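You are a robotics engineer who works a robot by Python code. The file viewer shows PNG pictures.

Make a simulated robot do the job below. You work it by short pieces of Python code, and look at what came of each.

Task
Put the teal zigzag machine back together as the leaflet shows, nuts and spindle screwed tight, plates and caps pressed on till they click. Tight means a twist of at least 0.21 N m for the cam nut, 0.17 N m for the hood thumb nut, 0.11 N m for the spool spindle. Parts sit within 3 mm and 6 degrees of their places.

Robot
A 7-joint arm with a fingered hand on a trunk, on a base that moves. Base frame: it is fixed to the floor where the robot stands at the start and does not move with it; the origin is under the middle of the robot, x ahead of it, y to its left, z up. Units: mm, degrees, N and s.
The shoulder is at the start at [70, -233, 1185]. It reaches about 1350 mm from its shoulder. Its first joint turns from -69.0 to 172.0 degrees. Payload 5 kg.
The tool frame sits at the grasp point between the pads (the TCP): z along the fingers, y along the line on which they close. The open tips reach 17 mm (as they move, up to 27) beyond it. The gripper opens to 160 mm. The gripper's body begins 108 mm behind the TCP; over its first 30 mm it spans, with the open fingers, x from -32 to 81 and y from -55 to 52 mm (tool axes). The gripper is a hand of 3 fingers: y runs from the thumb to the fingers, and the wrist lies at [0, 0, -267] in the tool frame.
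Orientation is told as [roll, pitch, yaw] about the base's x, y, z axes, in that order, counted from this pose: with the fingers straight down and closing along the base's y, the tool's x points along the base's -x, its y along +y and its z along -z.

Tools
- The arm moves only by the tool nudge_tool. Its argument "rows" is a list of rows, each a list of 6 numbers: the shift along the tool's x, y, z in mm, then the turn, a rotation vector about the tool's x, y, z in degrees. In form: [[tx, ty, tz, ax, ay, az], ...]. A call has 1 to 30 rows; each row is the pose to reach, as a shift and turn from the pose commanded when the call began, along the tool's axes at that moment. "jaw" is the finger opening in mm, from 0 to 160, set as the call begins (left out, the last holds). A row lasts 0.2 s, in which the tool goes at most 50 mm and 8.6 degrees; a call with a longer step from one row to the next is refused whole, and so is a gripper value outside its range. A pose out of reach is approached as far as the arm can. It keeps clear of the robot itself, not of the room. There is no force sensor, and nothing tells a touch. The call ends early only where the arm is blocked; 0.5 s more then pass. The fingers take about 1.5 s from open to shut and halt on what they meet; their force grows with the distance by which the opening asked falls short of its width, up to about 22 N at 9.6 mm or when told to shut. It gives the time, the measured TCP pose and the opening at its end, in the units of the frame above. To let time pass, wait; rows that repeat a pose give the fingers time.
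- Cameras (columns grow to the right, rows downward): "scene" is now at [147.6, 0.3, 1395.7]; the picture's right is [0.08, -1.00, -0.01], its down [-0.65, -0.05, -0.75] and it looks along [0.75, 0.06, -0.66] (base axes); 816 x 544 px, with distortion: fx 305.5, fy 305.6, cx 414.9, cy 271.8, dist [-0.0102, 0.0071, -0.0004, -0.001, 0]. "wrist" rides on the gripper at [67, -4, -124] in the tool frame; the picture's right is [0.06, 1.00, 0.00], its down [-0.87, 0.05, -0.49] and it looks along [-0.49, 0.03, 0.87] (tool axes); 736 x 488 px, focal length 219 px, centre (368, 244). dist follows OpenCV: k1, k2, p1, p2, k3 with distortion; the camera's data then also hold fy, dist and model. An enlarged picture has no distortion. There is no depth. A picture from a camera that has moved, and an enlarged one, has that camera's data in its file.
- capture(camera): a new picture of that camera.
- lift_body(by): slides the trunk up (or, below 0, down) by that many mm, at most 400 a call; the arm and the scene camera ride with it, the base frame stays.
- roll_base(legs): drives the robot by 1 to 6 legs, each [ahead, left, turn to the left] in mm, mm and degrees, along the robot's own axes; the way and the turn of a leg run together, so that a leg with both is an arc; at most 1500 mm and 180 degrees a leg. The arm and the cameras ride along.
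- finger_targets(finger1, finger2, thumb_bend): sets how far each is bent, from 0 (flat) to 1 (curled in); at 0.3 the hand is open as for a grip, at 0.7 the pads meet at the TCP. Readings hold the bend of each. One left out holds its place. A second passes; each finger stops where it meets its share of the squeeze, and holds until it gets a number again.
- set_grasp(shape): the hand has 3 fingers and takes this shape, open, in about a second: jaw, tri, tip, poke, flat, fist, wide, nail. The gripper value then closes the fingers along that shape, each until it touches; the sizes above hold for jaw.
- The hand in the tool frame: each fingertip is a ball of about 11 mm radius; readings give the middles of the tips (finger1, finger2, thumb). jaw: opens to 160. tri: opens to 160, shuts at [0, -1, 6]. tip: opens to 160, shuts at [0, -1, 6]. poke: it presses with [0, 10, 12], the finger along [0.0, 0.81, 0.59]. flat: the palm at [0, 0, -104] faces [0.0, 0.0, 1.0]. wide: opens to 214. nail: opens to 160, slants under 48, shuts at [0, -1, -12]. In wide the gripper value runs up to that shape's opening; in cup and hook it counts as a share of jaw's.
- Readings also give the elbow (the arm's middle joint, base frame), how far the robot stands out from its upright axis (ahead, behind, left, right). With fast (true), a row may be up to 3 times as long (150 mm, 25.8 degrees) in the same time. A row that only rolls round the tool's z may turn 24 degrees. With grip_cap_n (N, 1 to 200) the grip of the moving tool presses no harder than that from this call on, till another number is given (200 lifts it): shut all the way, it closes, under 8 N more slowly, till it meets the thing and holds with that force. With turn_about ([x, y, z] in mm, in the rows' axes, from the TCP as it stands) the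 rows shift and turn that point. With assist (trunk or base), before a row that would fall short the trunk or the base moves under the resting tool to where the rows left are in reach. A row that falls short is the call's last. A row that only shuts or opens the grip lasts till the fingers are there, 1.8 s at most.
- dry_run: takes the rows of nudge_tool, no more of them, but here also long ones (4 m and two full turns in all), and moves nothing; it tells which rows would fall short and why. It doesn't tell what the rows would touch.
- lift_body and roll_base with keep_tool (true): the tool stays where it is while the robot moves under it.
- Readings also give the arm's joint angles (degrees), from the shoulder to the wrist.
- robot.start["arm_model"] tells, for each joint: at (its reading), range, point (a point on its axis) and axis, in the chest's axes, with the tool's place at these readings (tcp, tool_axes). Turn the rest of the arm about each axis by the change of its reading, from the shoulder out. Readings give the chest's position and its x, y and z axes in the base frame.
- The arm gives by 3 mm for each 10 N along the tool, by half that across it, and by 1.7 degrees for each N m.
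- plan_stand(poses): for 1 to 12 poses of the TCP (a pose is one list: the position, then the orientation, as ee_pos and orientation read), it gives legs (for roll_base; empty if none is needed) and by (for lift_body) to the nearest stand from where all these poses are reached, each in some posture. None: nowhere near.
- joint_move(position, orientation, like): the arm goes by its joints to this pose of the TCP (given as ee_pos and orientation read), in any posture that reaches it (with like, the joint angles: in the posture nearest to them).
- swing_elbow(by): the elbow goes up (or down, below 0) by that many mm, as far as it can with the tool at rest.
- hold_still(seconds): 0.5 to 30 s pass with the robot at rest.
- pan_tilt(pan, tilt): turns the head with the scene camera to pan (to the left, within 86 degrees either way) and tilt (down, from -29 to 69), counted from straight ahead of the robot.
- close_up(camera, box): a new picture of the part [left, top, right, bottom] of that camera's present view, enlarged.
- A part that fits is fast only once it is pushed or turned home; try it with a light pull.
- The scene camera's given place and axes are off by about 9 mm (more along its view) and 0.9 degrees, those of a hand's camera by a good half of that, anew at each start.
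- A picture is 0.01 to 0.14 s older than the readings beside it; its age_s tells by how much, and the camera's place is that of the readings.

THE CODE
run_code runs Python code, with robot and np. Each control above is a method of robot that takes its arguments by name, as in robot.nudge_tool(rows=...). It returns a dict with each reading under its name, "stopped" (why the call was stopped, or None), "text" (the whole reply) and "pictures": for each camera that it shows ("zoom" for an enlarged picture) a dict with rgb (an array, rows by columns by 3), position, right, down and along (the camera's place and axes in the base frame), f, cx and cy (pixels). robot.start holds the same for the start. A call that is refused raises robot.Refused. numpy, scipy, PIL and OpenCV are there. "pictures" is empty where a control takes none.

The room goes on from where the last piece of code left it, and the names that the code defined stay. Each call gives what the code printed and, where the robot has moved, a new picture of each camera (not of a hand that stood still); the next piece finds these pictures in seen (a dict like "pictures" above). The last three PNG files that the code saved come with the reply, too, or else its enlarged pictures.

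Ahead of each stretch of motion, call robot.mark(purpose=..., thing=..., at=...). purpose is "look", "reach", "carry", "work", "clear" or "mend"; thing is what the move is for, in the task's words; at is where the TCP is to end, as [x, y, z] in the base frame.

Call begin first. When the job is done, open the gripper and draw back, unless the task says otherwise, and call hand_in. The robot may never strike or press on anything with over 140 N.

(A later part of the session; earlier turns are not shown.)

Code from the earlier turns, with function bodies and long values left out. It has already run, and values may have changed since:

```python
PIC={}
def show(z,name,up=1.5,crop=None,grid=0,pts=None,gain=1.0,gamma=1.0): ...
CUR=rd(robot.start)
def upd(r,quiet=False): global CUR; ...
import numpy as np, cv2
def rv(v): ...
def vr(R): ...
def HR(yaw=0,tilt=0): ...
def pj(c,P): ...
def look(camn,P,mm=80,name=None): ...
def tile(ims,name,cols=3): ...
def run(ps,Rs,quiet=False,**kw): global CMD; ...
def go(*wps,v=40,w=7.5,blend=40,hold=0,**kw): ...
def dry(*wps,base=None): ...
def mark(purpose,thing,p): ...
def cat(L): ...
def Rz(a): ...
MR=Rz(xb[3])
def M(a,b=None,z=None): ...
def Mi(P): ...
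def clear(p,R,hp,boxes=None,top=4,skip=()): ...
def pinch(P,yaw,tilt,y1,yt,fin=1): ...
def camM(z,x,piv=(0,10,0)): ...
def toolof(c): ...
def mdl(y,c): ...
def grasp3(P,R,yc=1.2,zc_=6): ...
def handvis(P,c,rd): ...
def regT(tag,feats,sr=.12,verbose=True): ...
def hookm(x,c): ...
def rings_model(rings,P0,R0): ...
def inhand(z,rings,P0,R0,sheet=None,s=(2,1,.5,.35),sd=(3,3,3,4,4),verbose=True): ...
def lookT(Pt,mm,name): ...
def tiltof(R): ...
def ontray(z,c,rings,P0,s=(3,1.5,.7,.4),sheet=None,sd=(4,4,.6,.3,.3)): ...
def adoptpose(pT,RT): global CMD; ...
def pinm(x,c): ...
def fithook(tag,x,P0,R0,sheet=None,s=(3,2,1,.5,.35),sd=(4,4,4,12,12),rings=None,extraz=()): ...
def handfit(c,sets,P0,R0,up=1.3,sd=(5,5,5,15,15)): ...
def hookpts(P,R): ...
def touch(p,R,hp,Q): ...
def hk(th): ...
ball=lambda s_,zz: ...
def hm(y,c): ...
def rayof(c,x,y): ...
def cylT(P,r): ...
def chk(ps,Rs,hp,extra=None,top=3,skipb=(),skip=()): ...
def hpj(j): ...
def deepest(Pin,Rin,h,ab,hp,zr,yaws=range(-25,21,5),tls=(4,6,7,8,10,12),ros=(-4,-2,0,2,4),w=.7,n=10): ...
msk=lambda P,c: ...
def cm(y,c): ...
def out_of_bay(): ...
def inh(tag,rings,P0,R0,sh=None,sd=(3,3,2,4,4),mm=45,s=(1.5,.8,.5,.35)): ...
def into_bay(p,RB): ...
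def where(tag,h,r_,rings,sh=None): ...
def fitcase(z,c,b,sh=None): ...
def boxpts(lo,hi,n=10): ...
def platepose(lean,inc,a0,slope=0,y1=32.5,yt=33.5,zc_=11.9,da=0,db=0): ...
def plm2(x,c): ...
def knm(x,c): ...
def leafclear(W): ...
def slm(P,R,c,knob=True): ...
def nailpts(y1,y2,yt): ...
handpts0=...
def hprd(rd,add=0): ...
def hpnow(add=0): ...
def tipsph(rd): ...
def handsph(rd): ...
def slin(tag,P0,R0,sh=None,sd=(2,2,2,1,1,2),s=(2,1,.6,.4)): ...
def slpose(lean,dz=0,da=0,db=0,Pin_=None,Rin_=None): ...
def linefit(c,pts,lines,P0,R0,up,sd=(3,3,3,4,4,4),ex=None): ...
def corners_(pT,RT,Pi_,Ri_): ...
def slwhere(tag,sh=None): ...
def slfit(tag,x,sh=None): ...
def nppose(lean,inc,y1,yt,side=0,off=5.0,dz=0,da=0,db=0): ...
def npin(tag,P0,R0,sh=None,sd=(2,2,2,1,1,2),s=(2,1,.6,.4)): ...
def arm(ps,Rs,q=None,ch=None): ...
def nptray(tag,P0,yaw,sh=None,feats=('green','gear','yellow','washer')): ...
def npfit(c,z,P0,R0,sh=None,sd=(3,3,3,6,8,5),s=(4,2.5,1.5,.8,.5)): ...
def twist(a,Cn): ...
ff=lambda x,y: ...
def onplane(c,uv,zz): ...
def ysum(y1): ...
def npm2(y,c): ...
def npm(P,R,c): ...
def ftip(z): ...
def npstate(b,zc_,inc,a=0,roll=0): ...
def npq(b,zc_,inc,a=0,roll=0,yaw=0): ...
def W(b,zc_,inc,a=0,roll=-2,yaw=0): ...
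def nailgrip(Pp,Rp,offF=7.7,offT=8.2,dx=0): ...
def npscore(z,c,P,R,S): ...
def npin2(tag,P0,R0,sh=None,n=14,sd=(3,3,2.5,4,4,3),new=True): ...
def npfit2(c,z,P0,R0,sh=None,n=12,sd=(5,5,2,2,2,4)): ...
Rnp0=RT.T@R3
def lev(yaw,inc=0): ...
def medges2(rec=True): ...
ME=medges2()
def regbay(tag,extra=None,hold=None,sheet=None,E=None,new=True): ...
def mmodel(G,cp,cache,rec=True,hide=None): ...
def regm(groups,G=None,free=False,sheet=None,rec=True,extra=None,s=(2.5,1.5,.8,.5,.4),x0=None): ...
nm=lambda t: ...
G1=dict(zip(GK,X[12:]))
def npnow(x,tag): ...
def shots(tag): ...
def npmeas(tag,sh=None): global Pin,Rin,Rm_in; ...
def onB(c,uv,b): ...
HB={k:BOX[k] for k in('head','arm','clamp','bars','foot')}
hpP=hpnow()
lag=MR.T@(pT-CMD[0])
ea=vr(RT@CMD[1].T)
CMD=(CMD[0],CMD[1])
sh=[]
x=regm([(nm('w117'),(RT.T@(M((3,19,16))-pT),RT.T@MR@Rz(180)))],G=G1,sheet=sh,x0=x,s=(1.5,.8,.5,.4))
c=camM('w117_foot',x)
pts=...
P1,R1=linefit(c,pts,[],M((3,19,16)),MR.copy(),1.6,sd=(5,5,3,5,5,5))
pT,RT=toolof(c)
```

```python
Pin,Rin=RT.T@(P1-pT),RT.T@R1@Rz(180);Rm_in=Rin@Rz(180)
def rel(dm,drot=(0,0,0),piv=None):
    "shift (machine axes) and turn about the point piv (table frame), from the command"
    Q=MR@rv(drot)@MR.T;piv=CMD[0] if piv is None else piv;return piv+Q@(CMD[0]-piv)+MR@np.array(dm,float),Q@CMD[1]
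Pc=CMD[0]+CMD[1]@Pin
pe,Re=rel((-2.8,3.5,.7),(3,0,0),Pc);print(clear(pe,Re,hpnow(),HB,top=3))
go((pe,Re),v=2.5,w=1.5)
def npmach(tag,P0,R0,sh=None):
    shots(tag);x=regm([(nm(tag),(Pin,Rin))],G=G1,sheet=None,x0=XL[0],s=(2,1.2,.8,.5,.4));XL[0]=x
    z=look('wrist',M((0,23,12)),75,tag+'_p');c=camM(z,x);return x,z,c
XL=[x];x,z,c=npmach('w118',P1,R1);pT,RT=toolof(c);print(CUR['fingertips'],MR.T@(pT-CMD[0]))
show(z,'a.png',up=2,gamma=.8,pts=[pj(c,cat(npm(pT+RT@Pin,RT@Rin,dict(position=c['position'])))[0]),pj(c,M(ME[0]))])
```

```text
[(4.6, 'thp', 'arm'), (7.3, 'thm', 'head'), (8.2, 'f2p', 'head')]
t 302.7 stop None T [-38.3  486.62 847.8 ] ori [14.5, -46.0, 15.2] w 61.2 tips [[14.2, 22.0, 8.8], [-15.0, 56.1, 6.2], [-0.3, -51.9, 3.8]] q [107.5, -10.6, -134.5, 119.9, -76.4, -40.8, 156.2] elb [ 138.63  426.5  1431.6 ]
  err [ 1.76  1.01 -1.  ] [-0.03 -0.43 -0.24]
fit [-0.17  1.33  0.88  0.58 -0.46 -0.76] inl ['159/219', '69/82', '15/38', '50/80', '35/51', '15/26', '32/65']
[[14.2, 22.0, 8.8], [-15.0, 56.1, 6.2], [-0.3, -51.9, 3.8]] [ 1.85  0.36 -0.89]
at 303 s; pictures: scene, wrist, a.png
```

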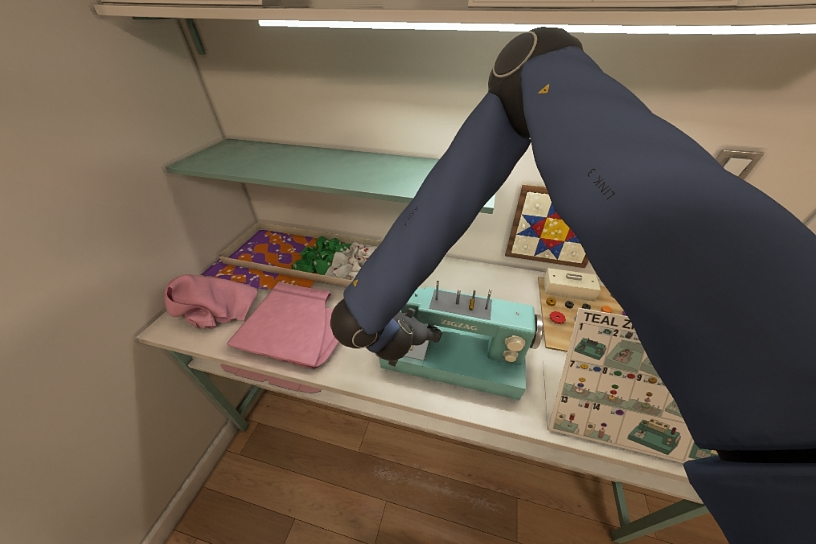

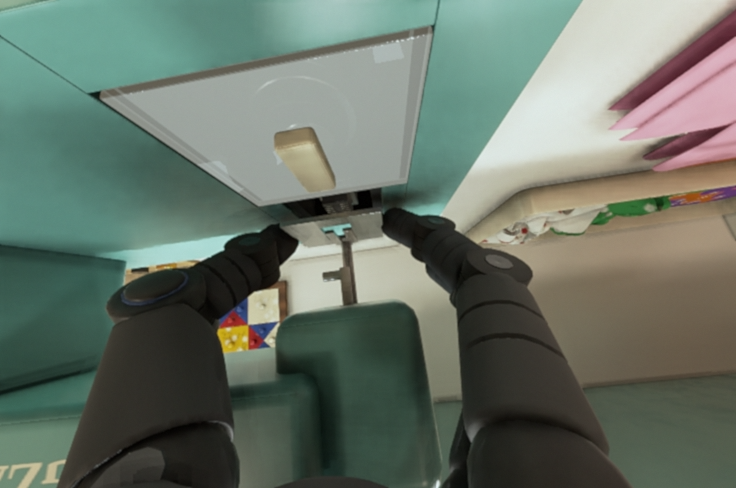

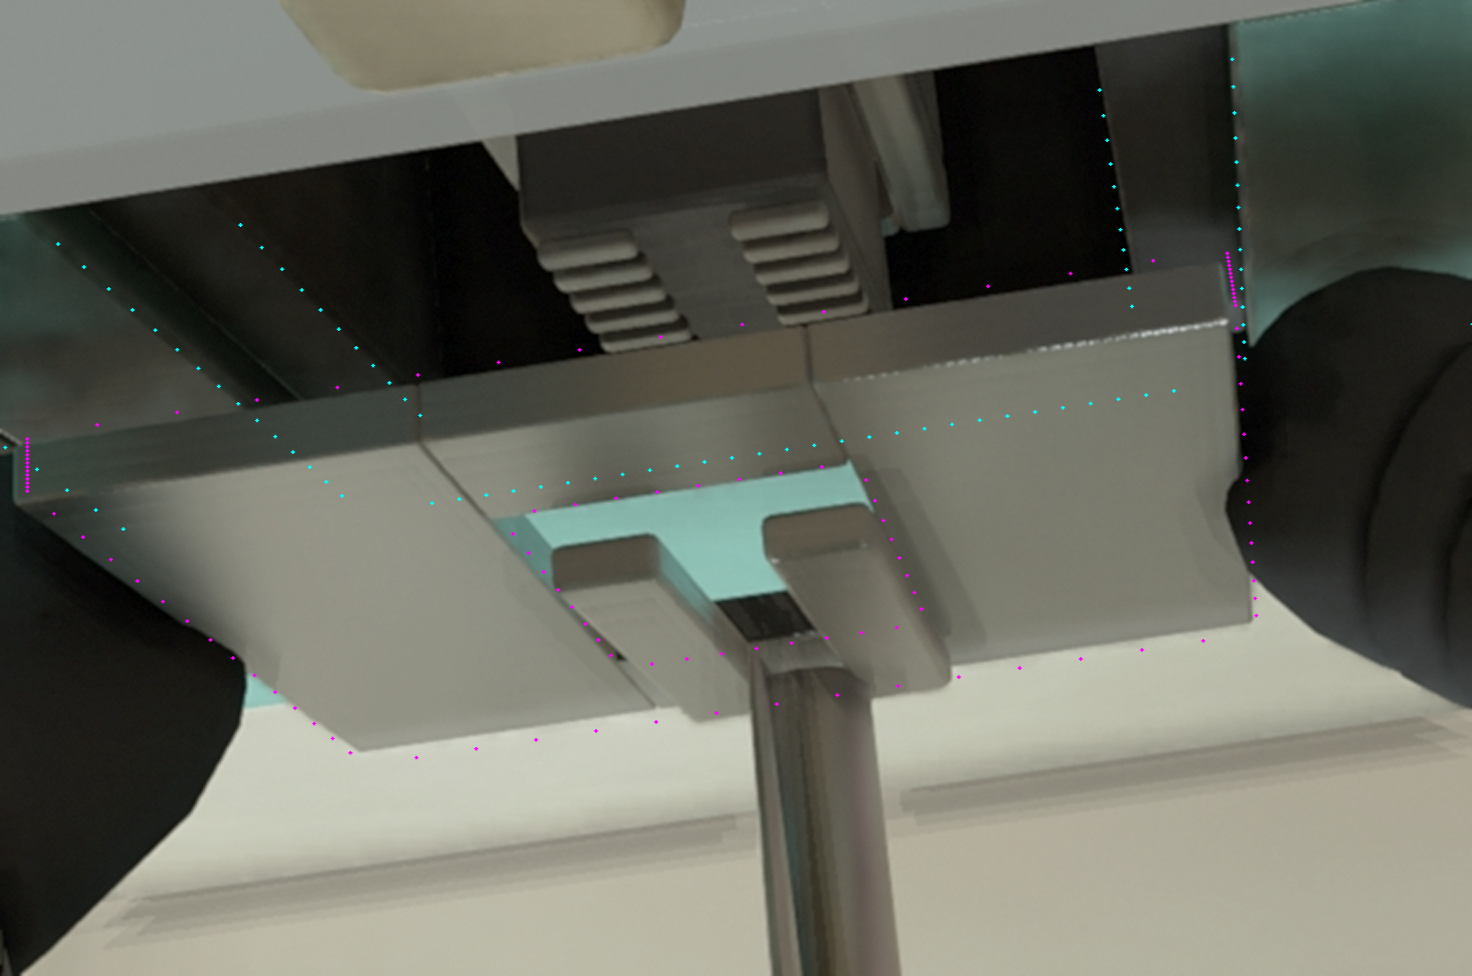

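```python
pts=[((-28,-22.5,0),(1227,321)),((-28,-22.5,-3),(1220,264)),((-28,22.5,0),(1252,621)),((28,22.5,0),(360,751)),((28,-22.5,0),(15,501)),((28,-22.5,-3),(13,446)),((-9,-22.5,0),(810,382)),((-9,-22.5,-3),(806,325)),((9,-22.5,0),(419,441)),((9,-22.5,-3),(417,383)),((9,-12,0),(493,520)),((-9,-12,0),(848,462)),((9,22.5,0),(655,707))]
P1,R1=linefit(c,pts,[],M((1,23,15)),MR.copy(),2,sd=(5,5,3,5,5,5));print('plate',Mi(P1),vr(MR.T@R1))
mp=[((5.3,11.8,16.15),(605,541.5)),((-5.3,11.8,16.15),(815.5,510.5))]
ml=[((-28.5,0,0),(-28.5,46,0),[(1231,25),(1250,340)]),((28.5,0,0),(28.5,46,0),[(30,218),(245,405)]),((-22.1,0,-3.05),(-22.1,46,-3.05),[(1096,47),(1134,272)]),((22.1,0,-3.05),(22.1,46,-3.05),[(213,190),(395,384)]),((-30,0,0),(30,0,0),[(0,213),(1230,22)])]
Pm_,Rm_=linefit(c,mp,ml,M((0,0,0)),MR.copy(),2,sd=(2,2,2,.5,.5,.5));print('machine',Mi(Pm_),vr(MR.T@Rm_))
print('relative',Rm_.T@(P1-Pm_),vr(Rm_.T@R1))
```

```text
px [1, 0, -1, -4, -1, 1, -1, -1, 0, 2, 1, -3, 0, 2, -2, -2, 1, 2, 0, -1, -3, 0, 2, 5, 3, 0]
plate [ 1.56 23.13 15.01] [2.17 0.26 0.28]
px [-2, -1, 0, -1, -2, -1, -1, 0, 0, 1, 2, -1, -2, 0]
machine [-0.1  -0.12  0.12] [0.16 0.28 0.41]
relative [ 1.75 23.28 14.83] [ 2.01 -0.02 -0.12]
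at 303 s; pictures: none, as the robot has not moved
```

```python
Pin,Rin=RT.T@(P1-pT),RT.T@R1@Rz(180)
pe,Re=rel((-1.8,0,0));print(clear(pT+pe-CMD[0],RT,handpts0(32,56,62),HB,top=3))
run([pe]*2,[Re]*2)
x,z,c=npmach('w119',P1,R1);pT,RT=toolof(c);print(CUR['fingertips'],MR.T@(pT-CMD[0]),Mi(pT+RT@Pin))
show(z,'a.png',up=2,gamma=.8,pts=[pj(c,cat(npm(pT+RT@Pin,RT@Rin,dict(position=c['position'])))[0]),pj(c,M(ME[0]))])
```

```text
[(4.1, 'thp', 'arm'), (7.2, 'f2p', 'head'), (9.3, 'thm', 'head')]
t 303.7 stop None T [-40.16 487.41 848.5 ] ori [14.4, -46.1, 15.3] w 61.2 tips [[14.9, 20.9, 7.8], [-15.0, 56.1, 6.2], [0.0, -53.4, 4.0]] q [107.5, -10.7, -134.5, 119.7, -76.5, -40.7, 156.1] elb [ 135.74  426.75 1435.1 ]
  err [ 1.7   1.84 -0.3 ] [ 0.05 -0.52 -0.22]
fit [ 0.02  2.46 -0.15  0.65 -0.26 -0.42] inl ['152/204', '34/68', '16/42', '33/66', '19/38', '13/30', '34/61']
[[14.9, 20.9, 7.8], [-15.0, 56.1, 6.2], [0.0, -53.4, 4.0]] [ 2.86 -0.94 -1.16] [ 0.81 21.78 14.8 ]
at 304 s; pictures: scene, wrist, a.png
```

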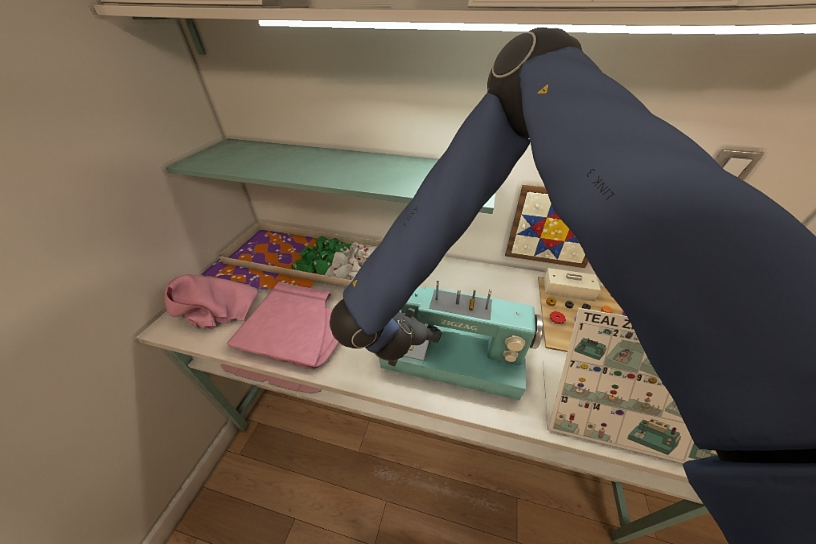

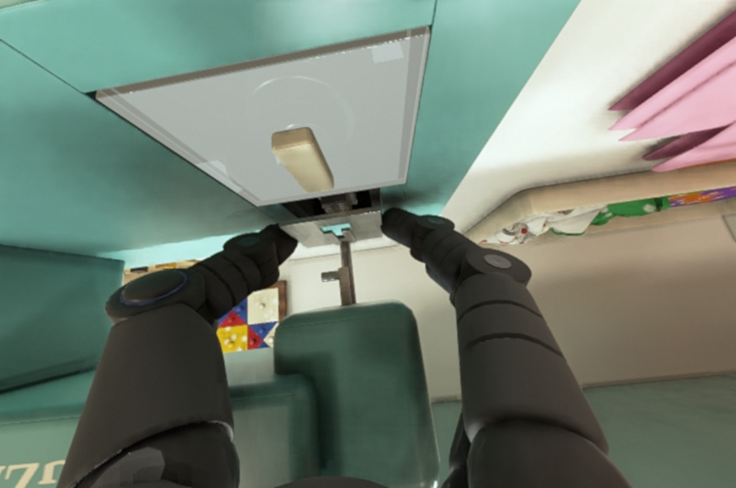

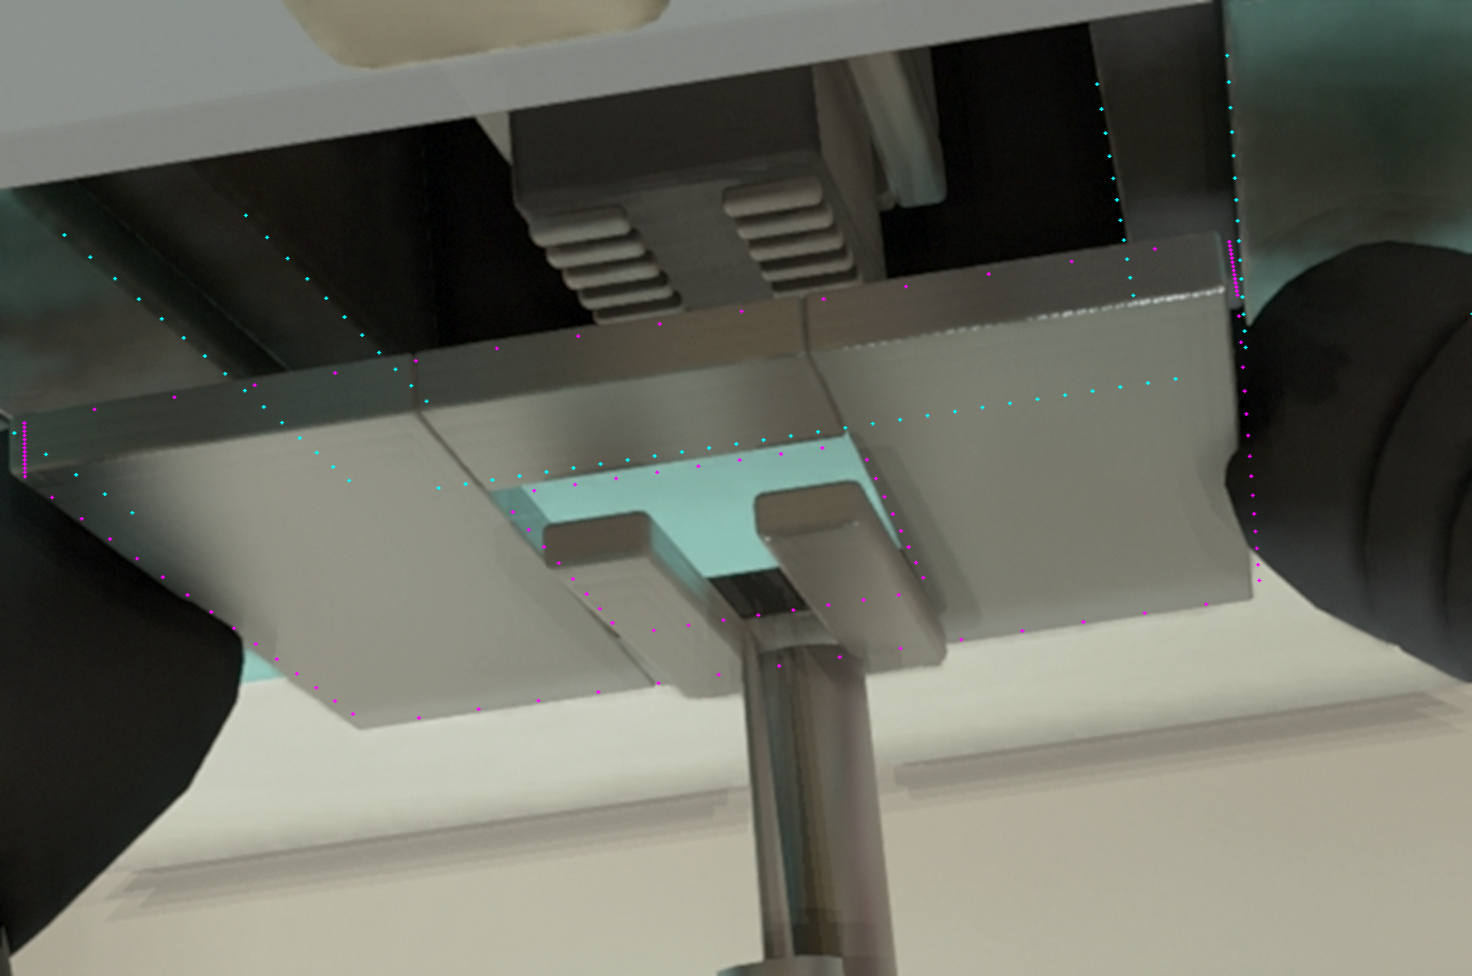

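```python
run([rel((0,0,1.3))[0],rel((-1.2,0,1.3))[0],rel((-1.2,0,1.3))[0]],[CMD[1]]*3)
z=look('wrist',M((0,23,12)),75,'w120_p');c=camM(z,x);print(CUR['fingertips'])
show(z,'a.png',up=2,gamma=.8)
```

```text
t 304.8 stop None T [-40.98 486.27 848.8 ] ori [14.9, -46.0, 15.2] w 60.6 tips [[14.9, 20.9, 7.8], [-15.0, 56.1, 6.2], [0.0, -53.4, 4.0]] q [107.5, -10.7, -134.4, 119.7, -76.4, -41.0, 156.1] elb [ 135.74  426.75 1435.1 ]
  err [ 2.08  0.72 -1.3 ] [ 0.05 -0.16  0.04]
[[14.9, 20.9, 7.8], [-15.0, 56.1, 6.2], [0.0, -53.4, 4.0]]
at 305 s; pictures: scene, wrist, a.png
```

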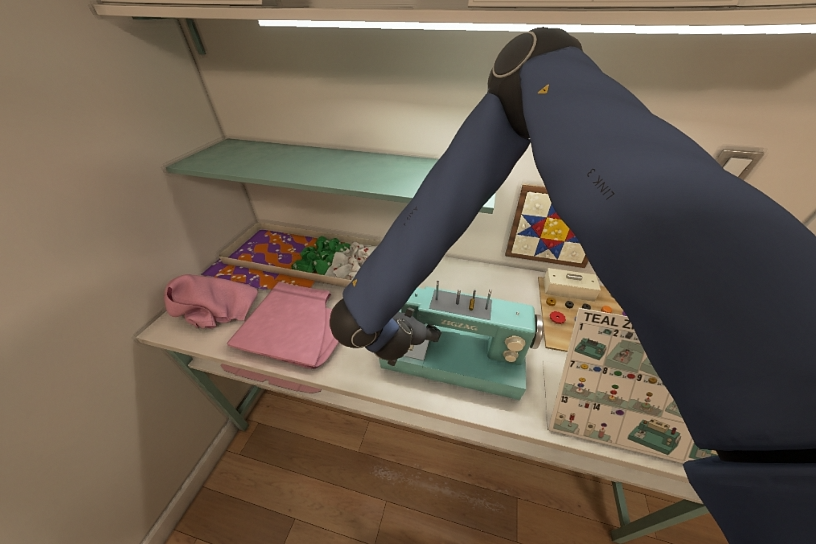

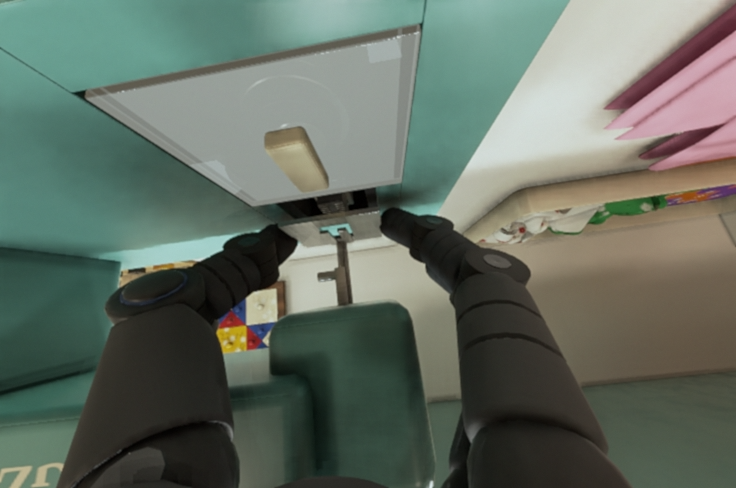

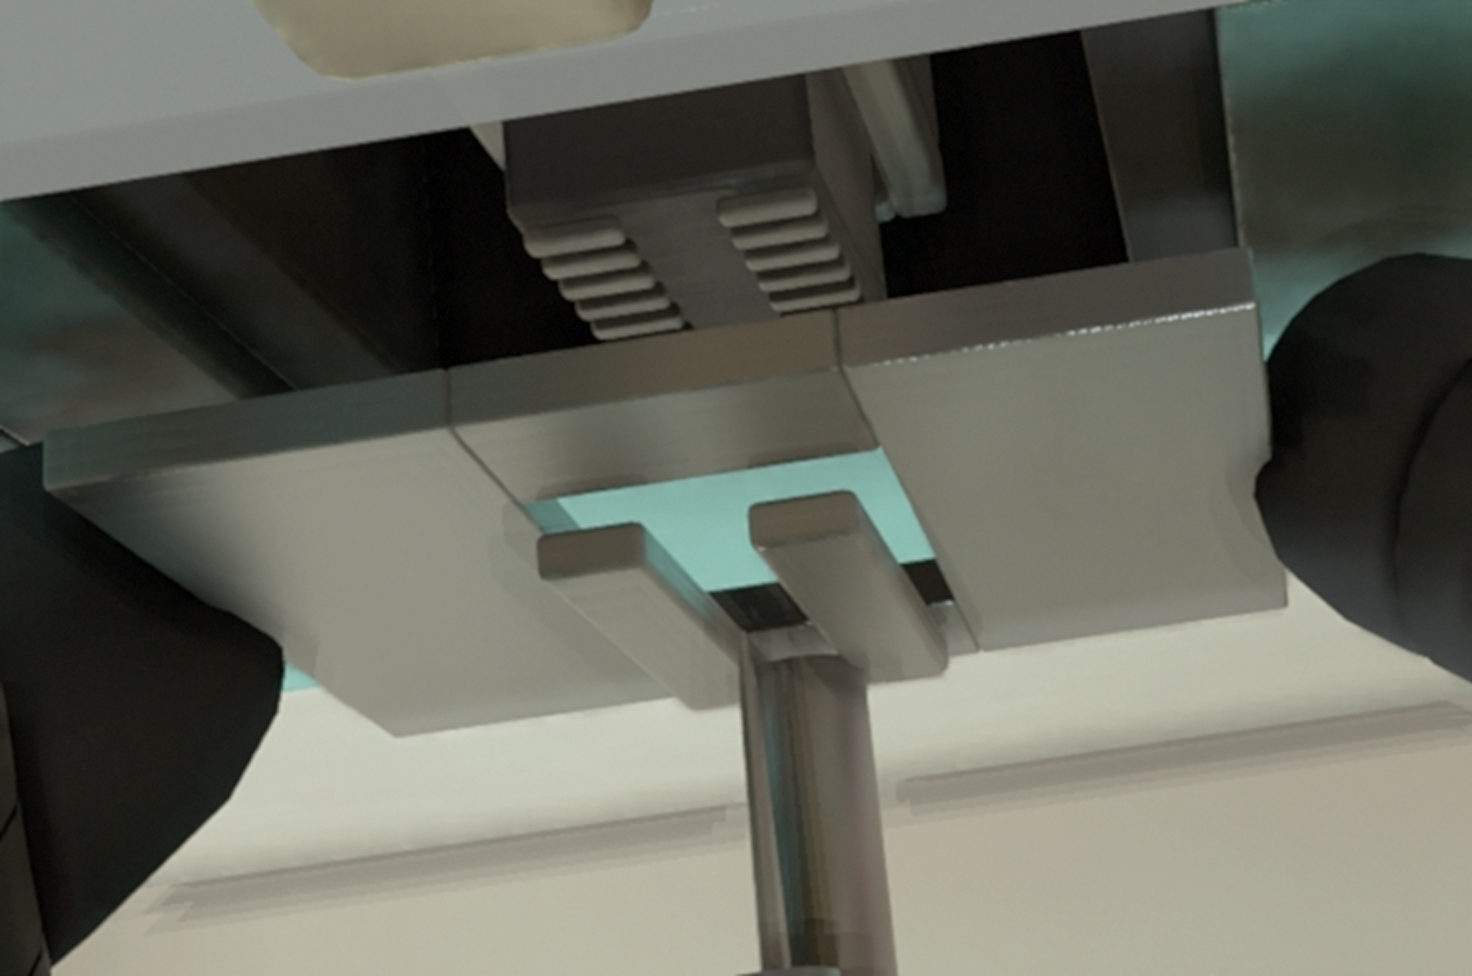

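```python
pts=[((-28,-22.5,0),(1255,304)),((-28,-22.5,-3),(1250,247)),((-28,22.5,0),(1286,604)),((28,22.5,0),(397,737)),((28,-22.5,0),(46,487)),((28,-22.5,-3),(45,431)),((-9,-22.5,0),(840,366)),((-9,-22.5,-3),(835,309)),((9,-22.5,0),(450,427)),((9,-22.5,-3),(446,369)),((9,-12,0),(522,504)),((-9,-12,0),(879,447)),((-9,22.5,0),(980,651))]
P1,R1=linefit(c,pts,[],M((0,23,15)),MR.copy(),2,sd=(5,5,3,5,5,5))
mp=[((5.3,11.8,16.15),(590,530)),((-5.3,11.8,16.15),(801,498))]
ml=[((-28.5,0,0),(-28.5,46,0),[(1219,8),(1240,245)]),((28.5,0,0),(28.5,46,0),[(0,212),(235,396)]),((-22.1,0,-3.05),(-22.1,46,-3.05),[(1082,32),(1128,260)]),((22.1,0,-3.05),(22.1,46,-3.05),[(190,175),(395,372)]),((-30,0,0),(30,0,0),[(0,201),(1217,7)])]
Pm_,Rm_=linefit(c,mp,ml,M((0,0,0)),MR.copy(),2,sd=(3,3,3,.7,.7,.7));print('machine',Mi(Pm_),vr(MR.T@Rm_))
print('relative',Rm_.T@(P1-Pm_),vr(Rm_.T@R1))
```

```text
px [2, 0, -2, -4, 0, 1, -2, -1, 0, 3, 1, -2, -1, 2, -2, -2, 0, 1, 1, -2, 0, 1, 2, 4, 0, -1]
px [-2, 0, 1, 0, 0, 0, -5, -3, -1, 0, 4, 2, 0, 0]
machine [-0.02 -2.61  1.07] [-1.16 -0.03 -0.01]
relative [-0.33 24.63 14.79] [3.38 0.18 0.27]
at 305 s; pictures: none, as the robot has not moved
```

```python
mark('clear','needle plate',CMD[0])
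r=robot.finger_targets(finger1=.61,thumb_bend=.455);upd(r);print(CUR['bend'])
z=look('wrist',M((0,23,3)),80,'w121_p');c=camM(z,x)
show(z,'a.png',up=2,gamma=.8)
```

```text
t 305.8 stop None T [-42.92 487.7  848.3 ] ori [14.8, -46.1, 15.3] w 75.4 tips [[15.4, 26.4, 7.5], [-15.0, 56.1, 6.2], [-0.4, -61.0, 3.6]] q [107.6, -10.7, -134.4, 119.6, -76.4, -40.8, 156.0] elb [ 137.71  425.19 1432.5 ]
[0.61, 0.47, 0.47]
at 306 s; pictures: scene, wrist, a.png
```

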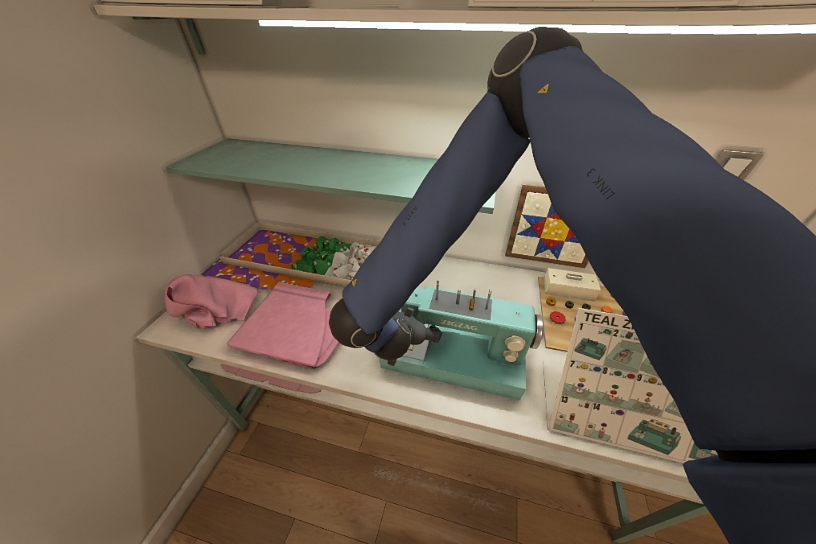

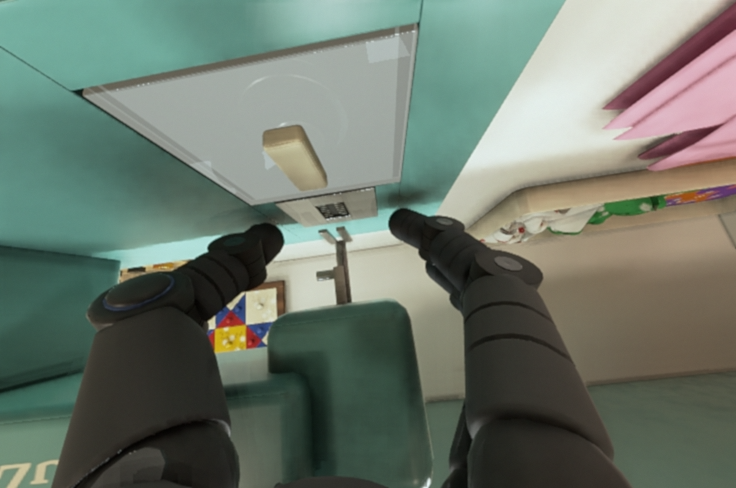

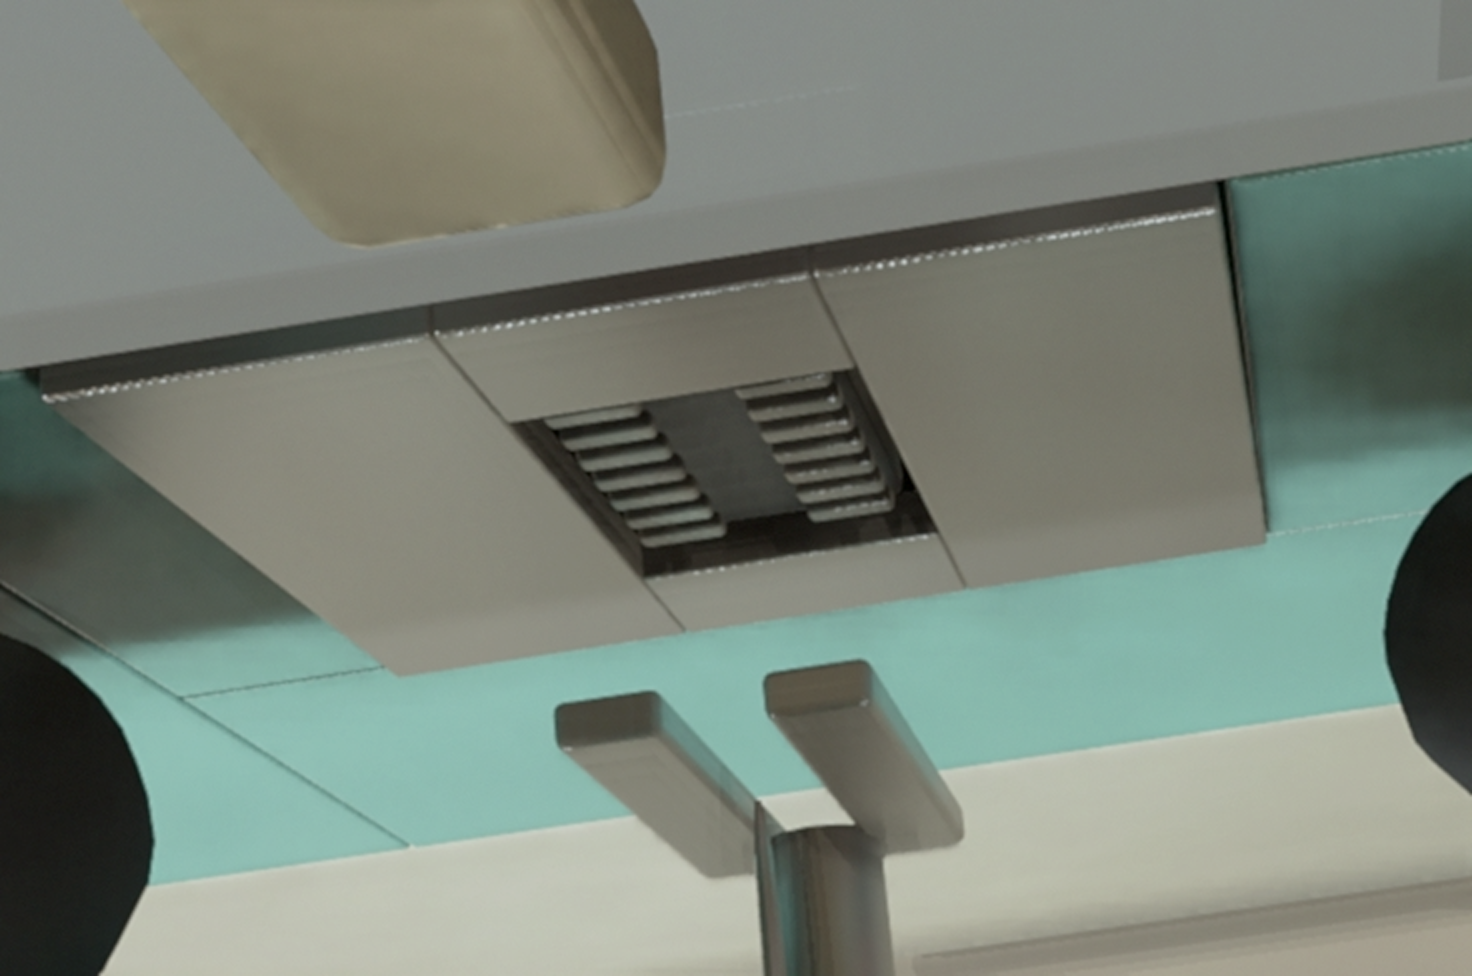

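```python
def presspose(y1,yt,lean,tw,bc=22,ac=.5,h=14.8):
    return pinch(M((ac,bc,h)),.99+tw,lean,y1,yt)
res=[]
for y1 in(11,14,18):
  for sep in(43,46):
    yt=np.sqrt(sep**2-15**2)-y1
    hp=handpts0(y1,56,yt)
    for lean in(46,50,54):
      for tw in(-20,-10,0,10,20):
       for bc in(18,22):
        p,R=presspose(y1,yt,lean,tw,bc);cl=clear(p,R,hp,HB,top=12)
        f=min([e[0] for e in cl if e[2]=='foot']+[9]);h=min([e[0] for e in cl if e[2]!='foot']+[20])
        res.append((round(min(h,f*3),1),y1,round(yt),sep,lean,tw,bc,f,h,[e[1:] for e in cl if e[2]!='foot'][:1]))
res.sort(key=lambda o:-o[0])
for r_ in res[:14]: print(r_)
print([r_ for r_ in res if r_[4]==50 and r_[6]==22][:4])
```

```text
(6.3, 11, 32, 46, 54, -10, 18, 2.7, 6.3, [('f2p', 'head')])
(4.8, 11, 32, 46, 54, -10, 22, 2.7, 4.8, [('f2p', 'head')])
(4.4, 11, 32, 46, 54, 0, 18, 3.1, 4.4, [('f2p', 'head')])
(4.2, 14, 29, 46, 54, -10, 18, 2.7, 4.2, [('f2p', 'head')])
(3.8, 11, 29, 43, 54, -10, 18, 1.3, 3.8, [('f2p', 'head')])
(3.7, 11, 32, 46, 54, -20, 22, 1.7, 3.7, [('f2d', 'head')])
(3.7, 11, 32, 46, 54, 10, 18, 2.7, 3.7, [('f2p', 'head')])
(3.5, 11, 32, 46, 50, -20, 22, 1.7, 3.5, [('f2d', 'head')])
(3.3, 11, 32, 46, 50, -10, 18, 2.7, 3.3, [('f2p', 'head')])
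(3.1, 11, 32, 46, 54, -20, 18, 1.7, 3.1, [('f2d', 'head')])
(2.7, 11, 32, 46, 50, -20, 18, 1.7, 2.7, [('f2d', 'head')])
(2.6, 11, 32, 46, 54, 20, 18, 1.8, 2.6, [('f2m', 'head')])
(2.6, 14, 29, 46, 54, -10, 22, 2.7, 2.6, [('f2p', 'head')])
(2.5, 11, 32, 46, 46, -20, 18, 1.7, 2.5, [('f2d', 'head')])
[(3.5, 11, 32, 46, 50, -20, 22, 1.7, 3.5, [('f2d', 'head')]), (1.7, 11, 32, 46, 50, -10, 22, 2.7, 1.7, [('f2p', 'head')]), (1.1, 14, 29, 46, 50, -20, 22, 1.7, 1.1, [('f2d', 'head')]), (0.7, 11, 29, 43, 50, -20, 22, 0.3, 0.7, [('f2d', 'head')])]
at 306 s; pictures: none, as the robot has not moved
```

```python
def pinchg(P,yaw,tilt,f,t):
    f=np.array(f,float);t=np.array(t,float);a=(f-t)/np.linalg.norm(f-t)
    zt=np.array([0,0,1.])-a*a[2];zt/=np.linalg.norm(zt);G=np.stack([np.cross(a,zt),a,zt],1)
    R=HR(yaw,tilt)@G.T;m=(f+t)/2+a*.5
    return np.array(P,float)-R@m,R
def hpg(y1,z1,y2,yt):
    S,Lb=handpts0(max(y1,8),y2,yt);S=S.copy()
    for l,w in(('f1tip',1),('f1d',.6),('f1m',.2)):
        k=Lb==l;S[k,1]+=w*(y1-max(y1,8));S[k,2]+=w*(z1-6.5)
    return S,Lb
res=[]
for y1,z1 in((11,5.5),(6,4),(0,.3)):
  for y2 in(56,75,90):
   for sep in(44,46):
    yt=np.sqrt(sep**2-15**2-(5-z1)**2)-y1
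    hp=hpg(y1,z1,y2,yt)
    for lean in(46,49,52):
      for tw in(-20,-10,0,10):
        p,R=pinchg(M((.5,21,14.8)),.99+tw,lean,(15,y1,z1),(0,-yt,4.7));cl=clear(p,R,hp,HB,top=12)
        f=min([e[0] for e in cl if e[2]=='foot']+[9]);h=min([e[0] for e in cl if e[2]!='foot']+[20])
        res.append((round(min(h,f*4),1),y1,y2,round(yt),sep,lean,tw,f,h,[e[1:] for e in cl if e[2]!='foot'][:1]))
res.sort(key=lambda o:-o[0])
for r_ in res[:10]: print(r_)
for l in(46,49): print([r_ for r_ in res if r_[5]==l][:3])
print([r_ for r_ in res if r_[1]==11][:3]);print([r_ for r_ in res if r_[1]==6][:3])
```

```text
(10.8, 6, 56, 37, 46, 52, -10, 2.7, 11.2, [('f2p', 'head')])
(10.8, 6, 75, 37, 46, 52, -10, 2.7, 11.2, [('thm', 'head')])
(10.8, 6, 90, 37, 46, 52, -10, 2.7, 11.2, [('thm', 'head')])
(10.5, 6, 90, 37, 46, 52, 0, 3.0, 10.5, [('thm', 'head')])
(10.0, 6, 75, 37, 46, 52, 0, 3.0, 10.0, [('f2p', 'head')])
(9.3, 6, 90, 37, 46, 52, 10, 2.7, 9.3, [('f1m', 'head')])
(8.7, 6, 56, 37, 46, 49, -10, 2.7, 8.7, [('thm', 'head')])
(8.7, 6, 75, 37, 46, 49, -10, 2.7, 8.7, [('thm', 'head')])
(8.7, 6, 75, 37, 46, 52, 10, 2.7, 8.7, [('f2p', 'head')])
(8.7, 6, 90, 37, 46, 49, -10, 2.7, 8.7, [('thm', 'head')])
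[(6.8, 6, 56, 37, 46, 46, -20, 1.7, 8.6, [('thm', 'head')]), (6.8, 6, 75, 37, 46, 46, -20, 1.7, 8.6, [('thm', 'head')]), (6.8, 6, 90, 37, 46, 46, -20, 1.7, 8.6, [('thm', 'head')])]
[(8.7, 6, 56, 37, 46, 49, -10, 2.7, 8.7, [('thm', 'head')]), (8.7, 6, 75, 37, 46, 49, -10, 2.7, 8.7, [('thm', 'head')]), (8.7, 6, 90, 37, 46, 49, -10, 2.7, 8.7, [('thm', 'head')])]
[(7.8, 11, 90, 32, 46, 52, -10, 2.7, 7.8, [('f2p', 'head')]), (7.0, 11, 75, 32, 46, 52, -10, 2.7, 7.0, [('f2p', 'head')]), (6.8, 11, 75, 32, 46, 49, -20, 1.7, 7.6, [('f2p', 'head')])]
[(10.8, 6, 56, 37, 46, 52, -10, 2.7, 11.2, [('f2p', 'head')]), (10.8, 6, 75, 37, 46, 52, -10, 2.7, 11.2, [('thm', 'head')]), (10.8, 6, 90, 37, 46, 52, -10, 2.7, 11.2, [('thm', 'head')])]
at 306 s; pictures: none, as the robot has not moved
```

```python
x=regm([(nm('w119'),(Pin,Rin))],G=G1,x0=x,s=(1.5,.8,.5,.4)) if False else x
shots('w121');sh=[];x=regm([(nm('w121'),None)],G=G1,rec=False,sheet=sh,x0=x,s=(2,1.2,.8,.5,.4));pT,RT=toolof(camM('w121',x));print(MR.T@(pT-CMD[0]),vr(RT@CMD[1].T))
print([Mi(pT+RT@np.array(t)).round(1) for t in CUR['fingertips']])
adoptpose(pT,RT)
fP,tP=(15,6,4),(0,-37,4.7)
pp,Rp_=pinchg(M((.5,21.5,14.5)),.99+2,51,fP,tP);hp=hpg(6,4,56,37);print(clear(pp+[0,0,3],Rp_,hp,HB,top=4))
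p1,R1_=rel((0,-2,2.5),(2,0,0));print(clear(p1,R1_,hpnow(),HB,top=3),clear(p1,R1_,hp,HB,top=4),[Mi(p1+R1_@np.array(t)).round(1) for t in(fP,tP)])
r=dry((p1,R1_),(pp+[0,0,3],Rp_),(pp-[0,0,8],Rp_));print(arm([p1,pp],[R1_,Rp_])[-1][0])
```

```text
fit [ 0.06  0.52  1.18  0.65 -0.43 -0.57] inl ['176/225', '65/80', '25/43', '56/86', '41/55', '8/26', '25/47']
[ 1.29  0.96 -1.23] [-0.52  0.12  0.54]
[array([-43.5,  23.9,  16.3]), array([-66.2,  46.6,  44.2]), array([45.4, 22.5, 14.2])]
[(2.7, 'f1tip', 'foot'), (3.7, 'thtip', 'foot'), (5.4, 'thd', 'foot'), (7.0, 'f2p', 'head')]
[(5.3, 'thp', 'arm'), (8.0, 'thm', 'head'), (11.1, 'f2p', 'head')] [(1.8, 'thtip', 'foot'), (2.9, 'thm', 'head'), (4.1, 'thd', 'foot'), (4.2, 'f1tip', 'foot')] [array([-23.3,  17.9,  17.5]), array([21.8, 23.9, 20.1])]
every row is in reach
fingertips at the last pose, as now bent (base frame): [[380.0, 315.0, 830.0], [389.0, 342.0, 860.0], [418.0, 233.0, 822.0]]
[ 106.38  -13.03 -136.01  119.09  -80.6   -41.84  167.41]
at 306 s; pictures: scene, wrist, 1443_zoom.png, 1445_zoom.png, 1447_zoom.png
```

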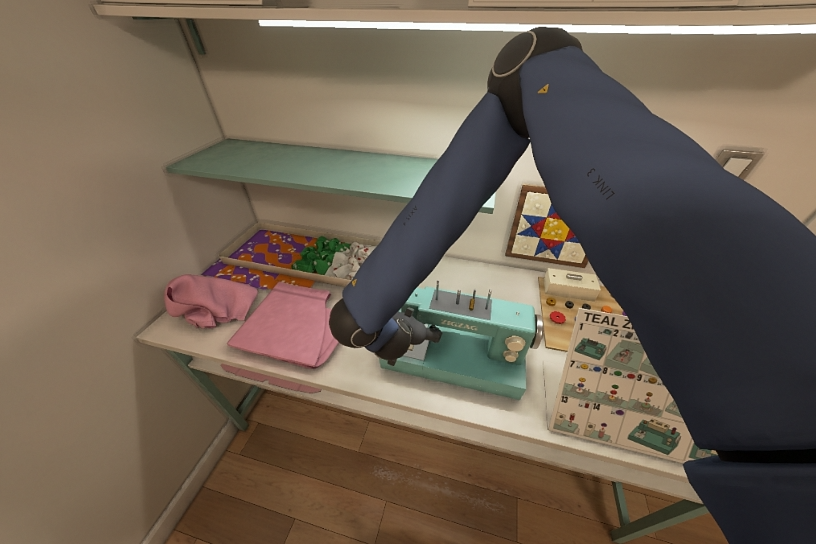

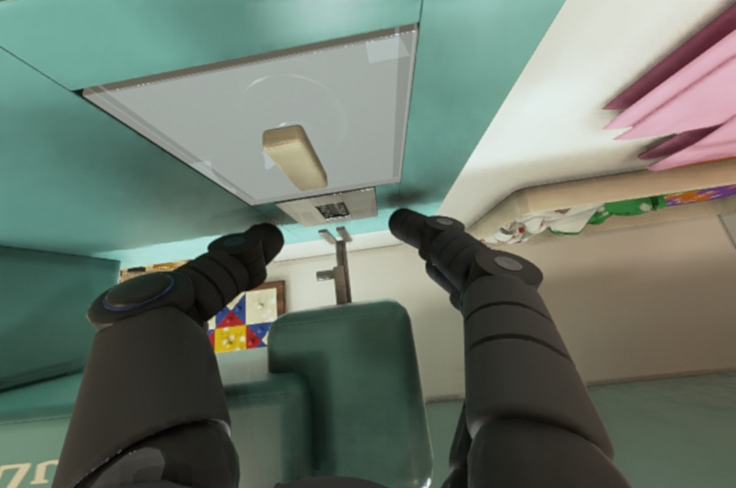

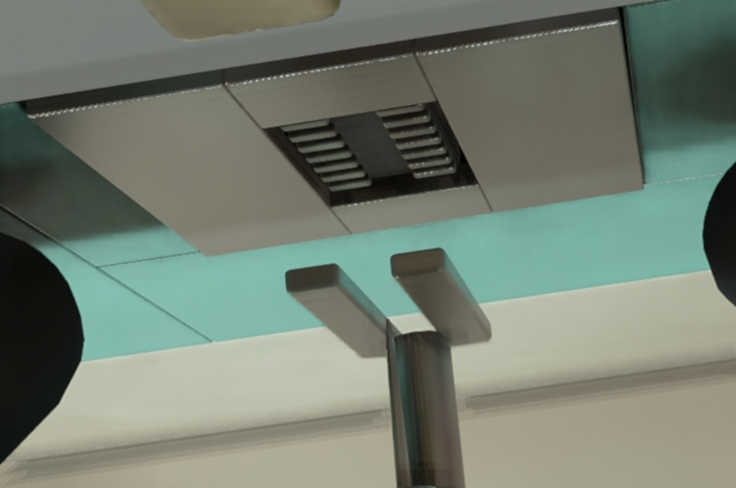

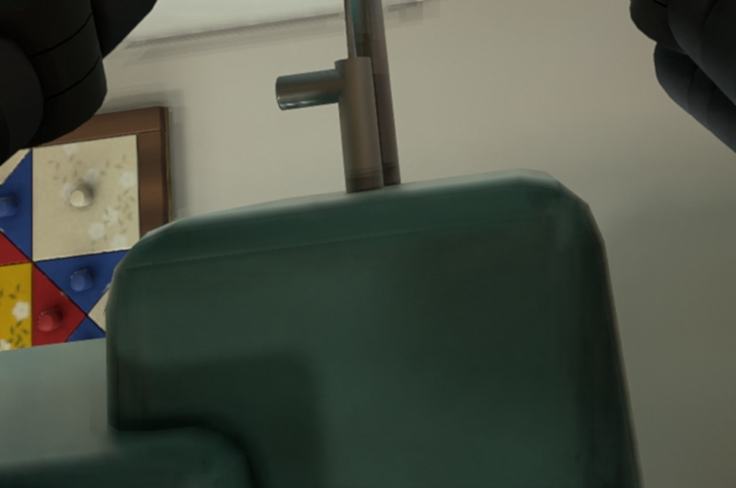

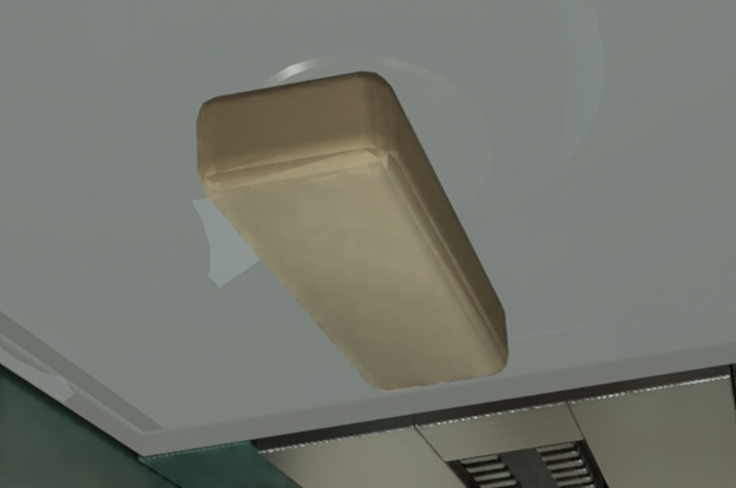

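```python
mark('work','needle plate',pp)
p1,R1_=rel((1,-3,1.8),(2.5,0,0));run([p1],[R1_],grip_cap_n=200)
r=robot.finger_targets(finger1=.722,thumb_bend=.575);upd(r);print(CUR['bend'])
go((pp+[0,0,3],Rp_),v=4,w=3)
shots('w122');x=regm([(nm('w122'),None)],G=G1,rec=False,x0=x,s=(2,1.2,.8,.5,.4));pT,RT=toolof(camM('w122',x));print(MR.T@(pT-CMD[0]),vr(RT@CMD[1].T))
print([Mi(pT+RT@np.array(t)).round(1) for t in CUR['fingertips']],CUR['fingertips'])
z=look('wrist',M((0,23,8)),100,'w122_p');show(z,'a.png',up=2,gamma=.8)
```

```text
t 306.5 stop None T [-40.59 482.51 851.7 ] ori [16.0, -48.3, 14.3] w 78.1 tips [[15.4, 26.4, 7.5], [-15.0, 56.1, 6.2], [0.3, -65.0, 5.0]] q [107.3, -12.9, -135.5, 120.2, -79.4, -42.1, 160.7] elb [ 114.98  418.97 1428.9 ]
  err [ 0.14 -1.04  1.03] [ 0.49 -0.25 -0.6 ]
t 308.0 stop None T [-40.67 482.56 848.4 ] ori [16.7, -48.3, 13.9] w 30.9 tips [[15.5, 5.7, 4.4], [-15.0, 56.1, 6.2], [-0.3, -36.6, 4.7]] q [107.1, -12.8, -135.7, 120.1, -79.2, -42.6, 161.0] elb [ 119.05  417.76 1424.7 ]
[0.72, 0.47, 0.57]
t 309.3 stop None T [-38.13 485.93 849.1 ] ori [21.7, -48.1, 5.0] w 31.8 tips [[15.5, 5.7, 4.4], [-15.0, 56.1, 6.2], [0.5, -38.1, 5.7]] q [106.9, -14.4, -136.2, 119.2, -81.5, -41.0, 169.1] elb [ 103.64  410.45 1422.1 ]
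  err [ 0.86 -0.17 -1.85] [ 0.65 -0.11 -0.22]
fit [-0.76  0.59  1.69  0.58 -0.47 -0.56] inl ['181/225', '81/102', '23/44', '52/83', '36/56', '13/30', '23/49']
[ 0.67 -0.12 -1.71] [-0.1   0.45  0.4 ]
[array([-21. ,  20.5,  15.2]), array([-59.5,  49.3,  49.2]), array([25.2, 22.7, 14.2])] [[15.5, 5.7, 4.4], [-15.0, 56.1, 6.2], [0.5, -38.1, 5.7]]
at 309 s; pictures: scene, wrist, a.png
```

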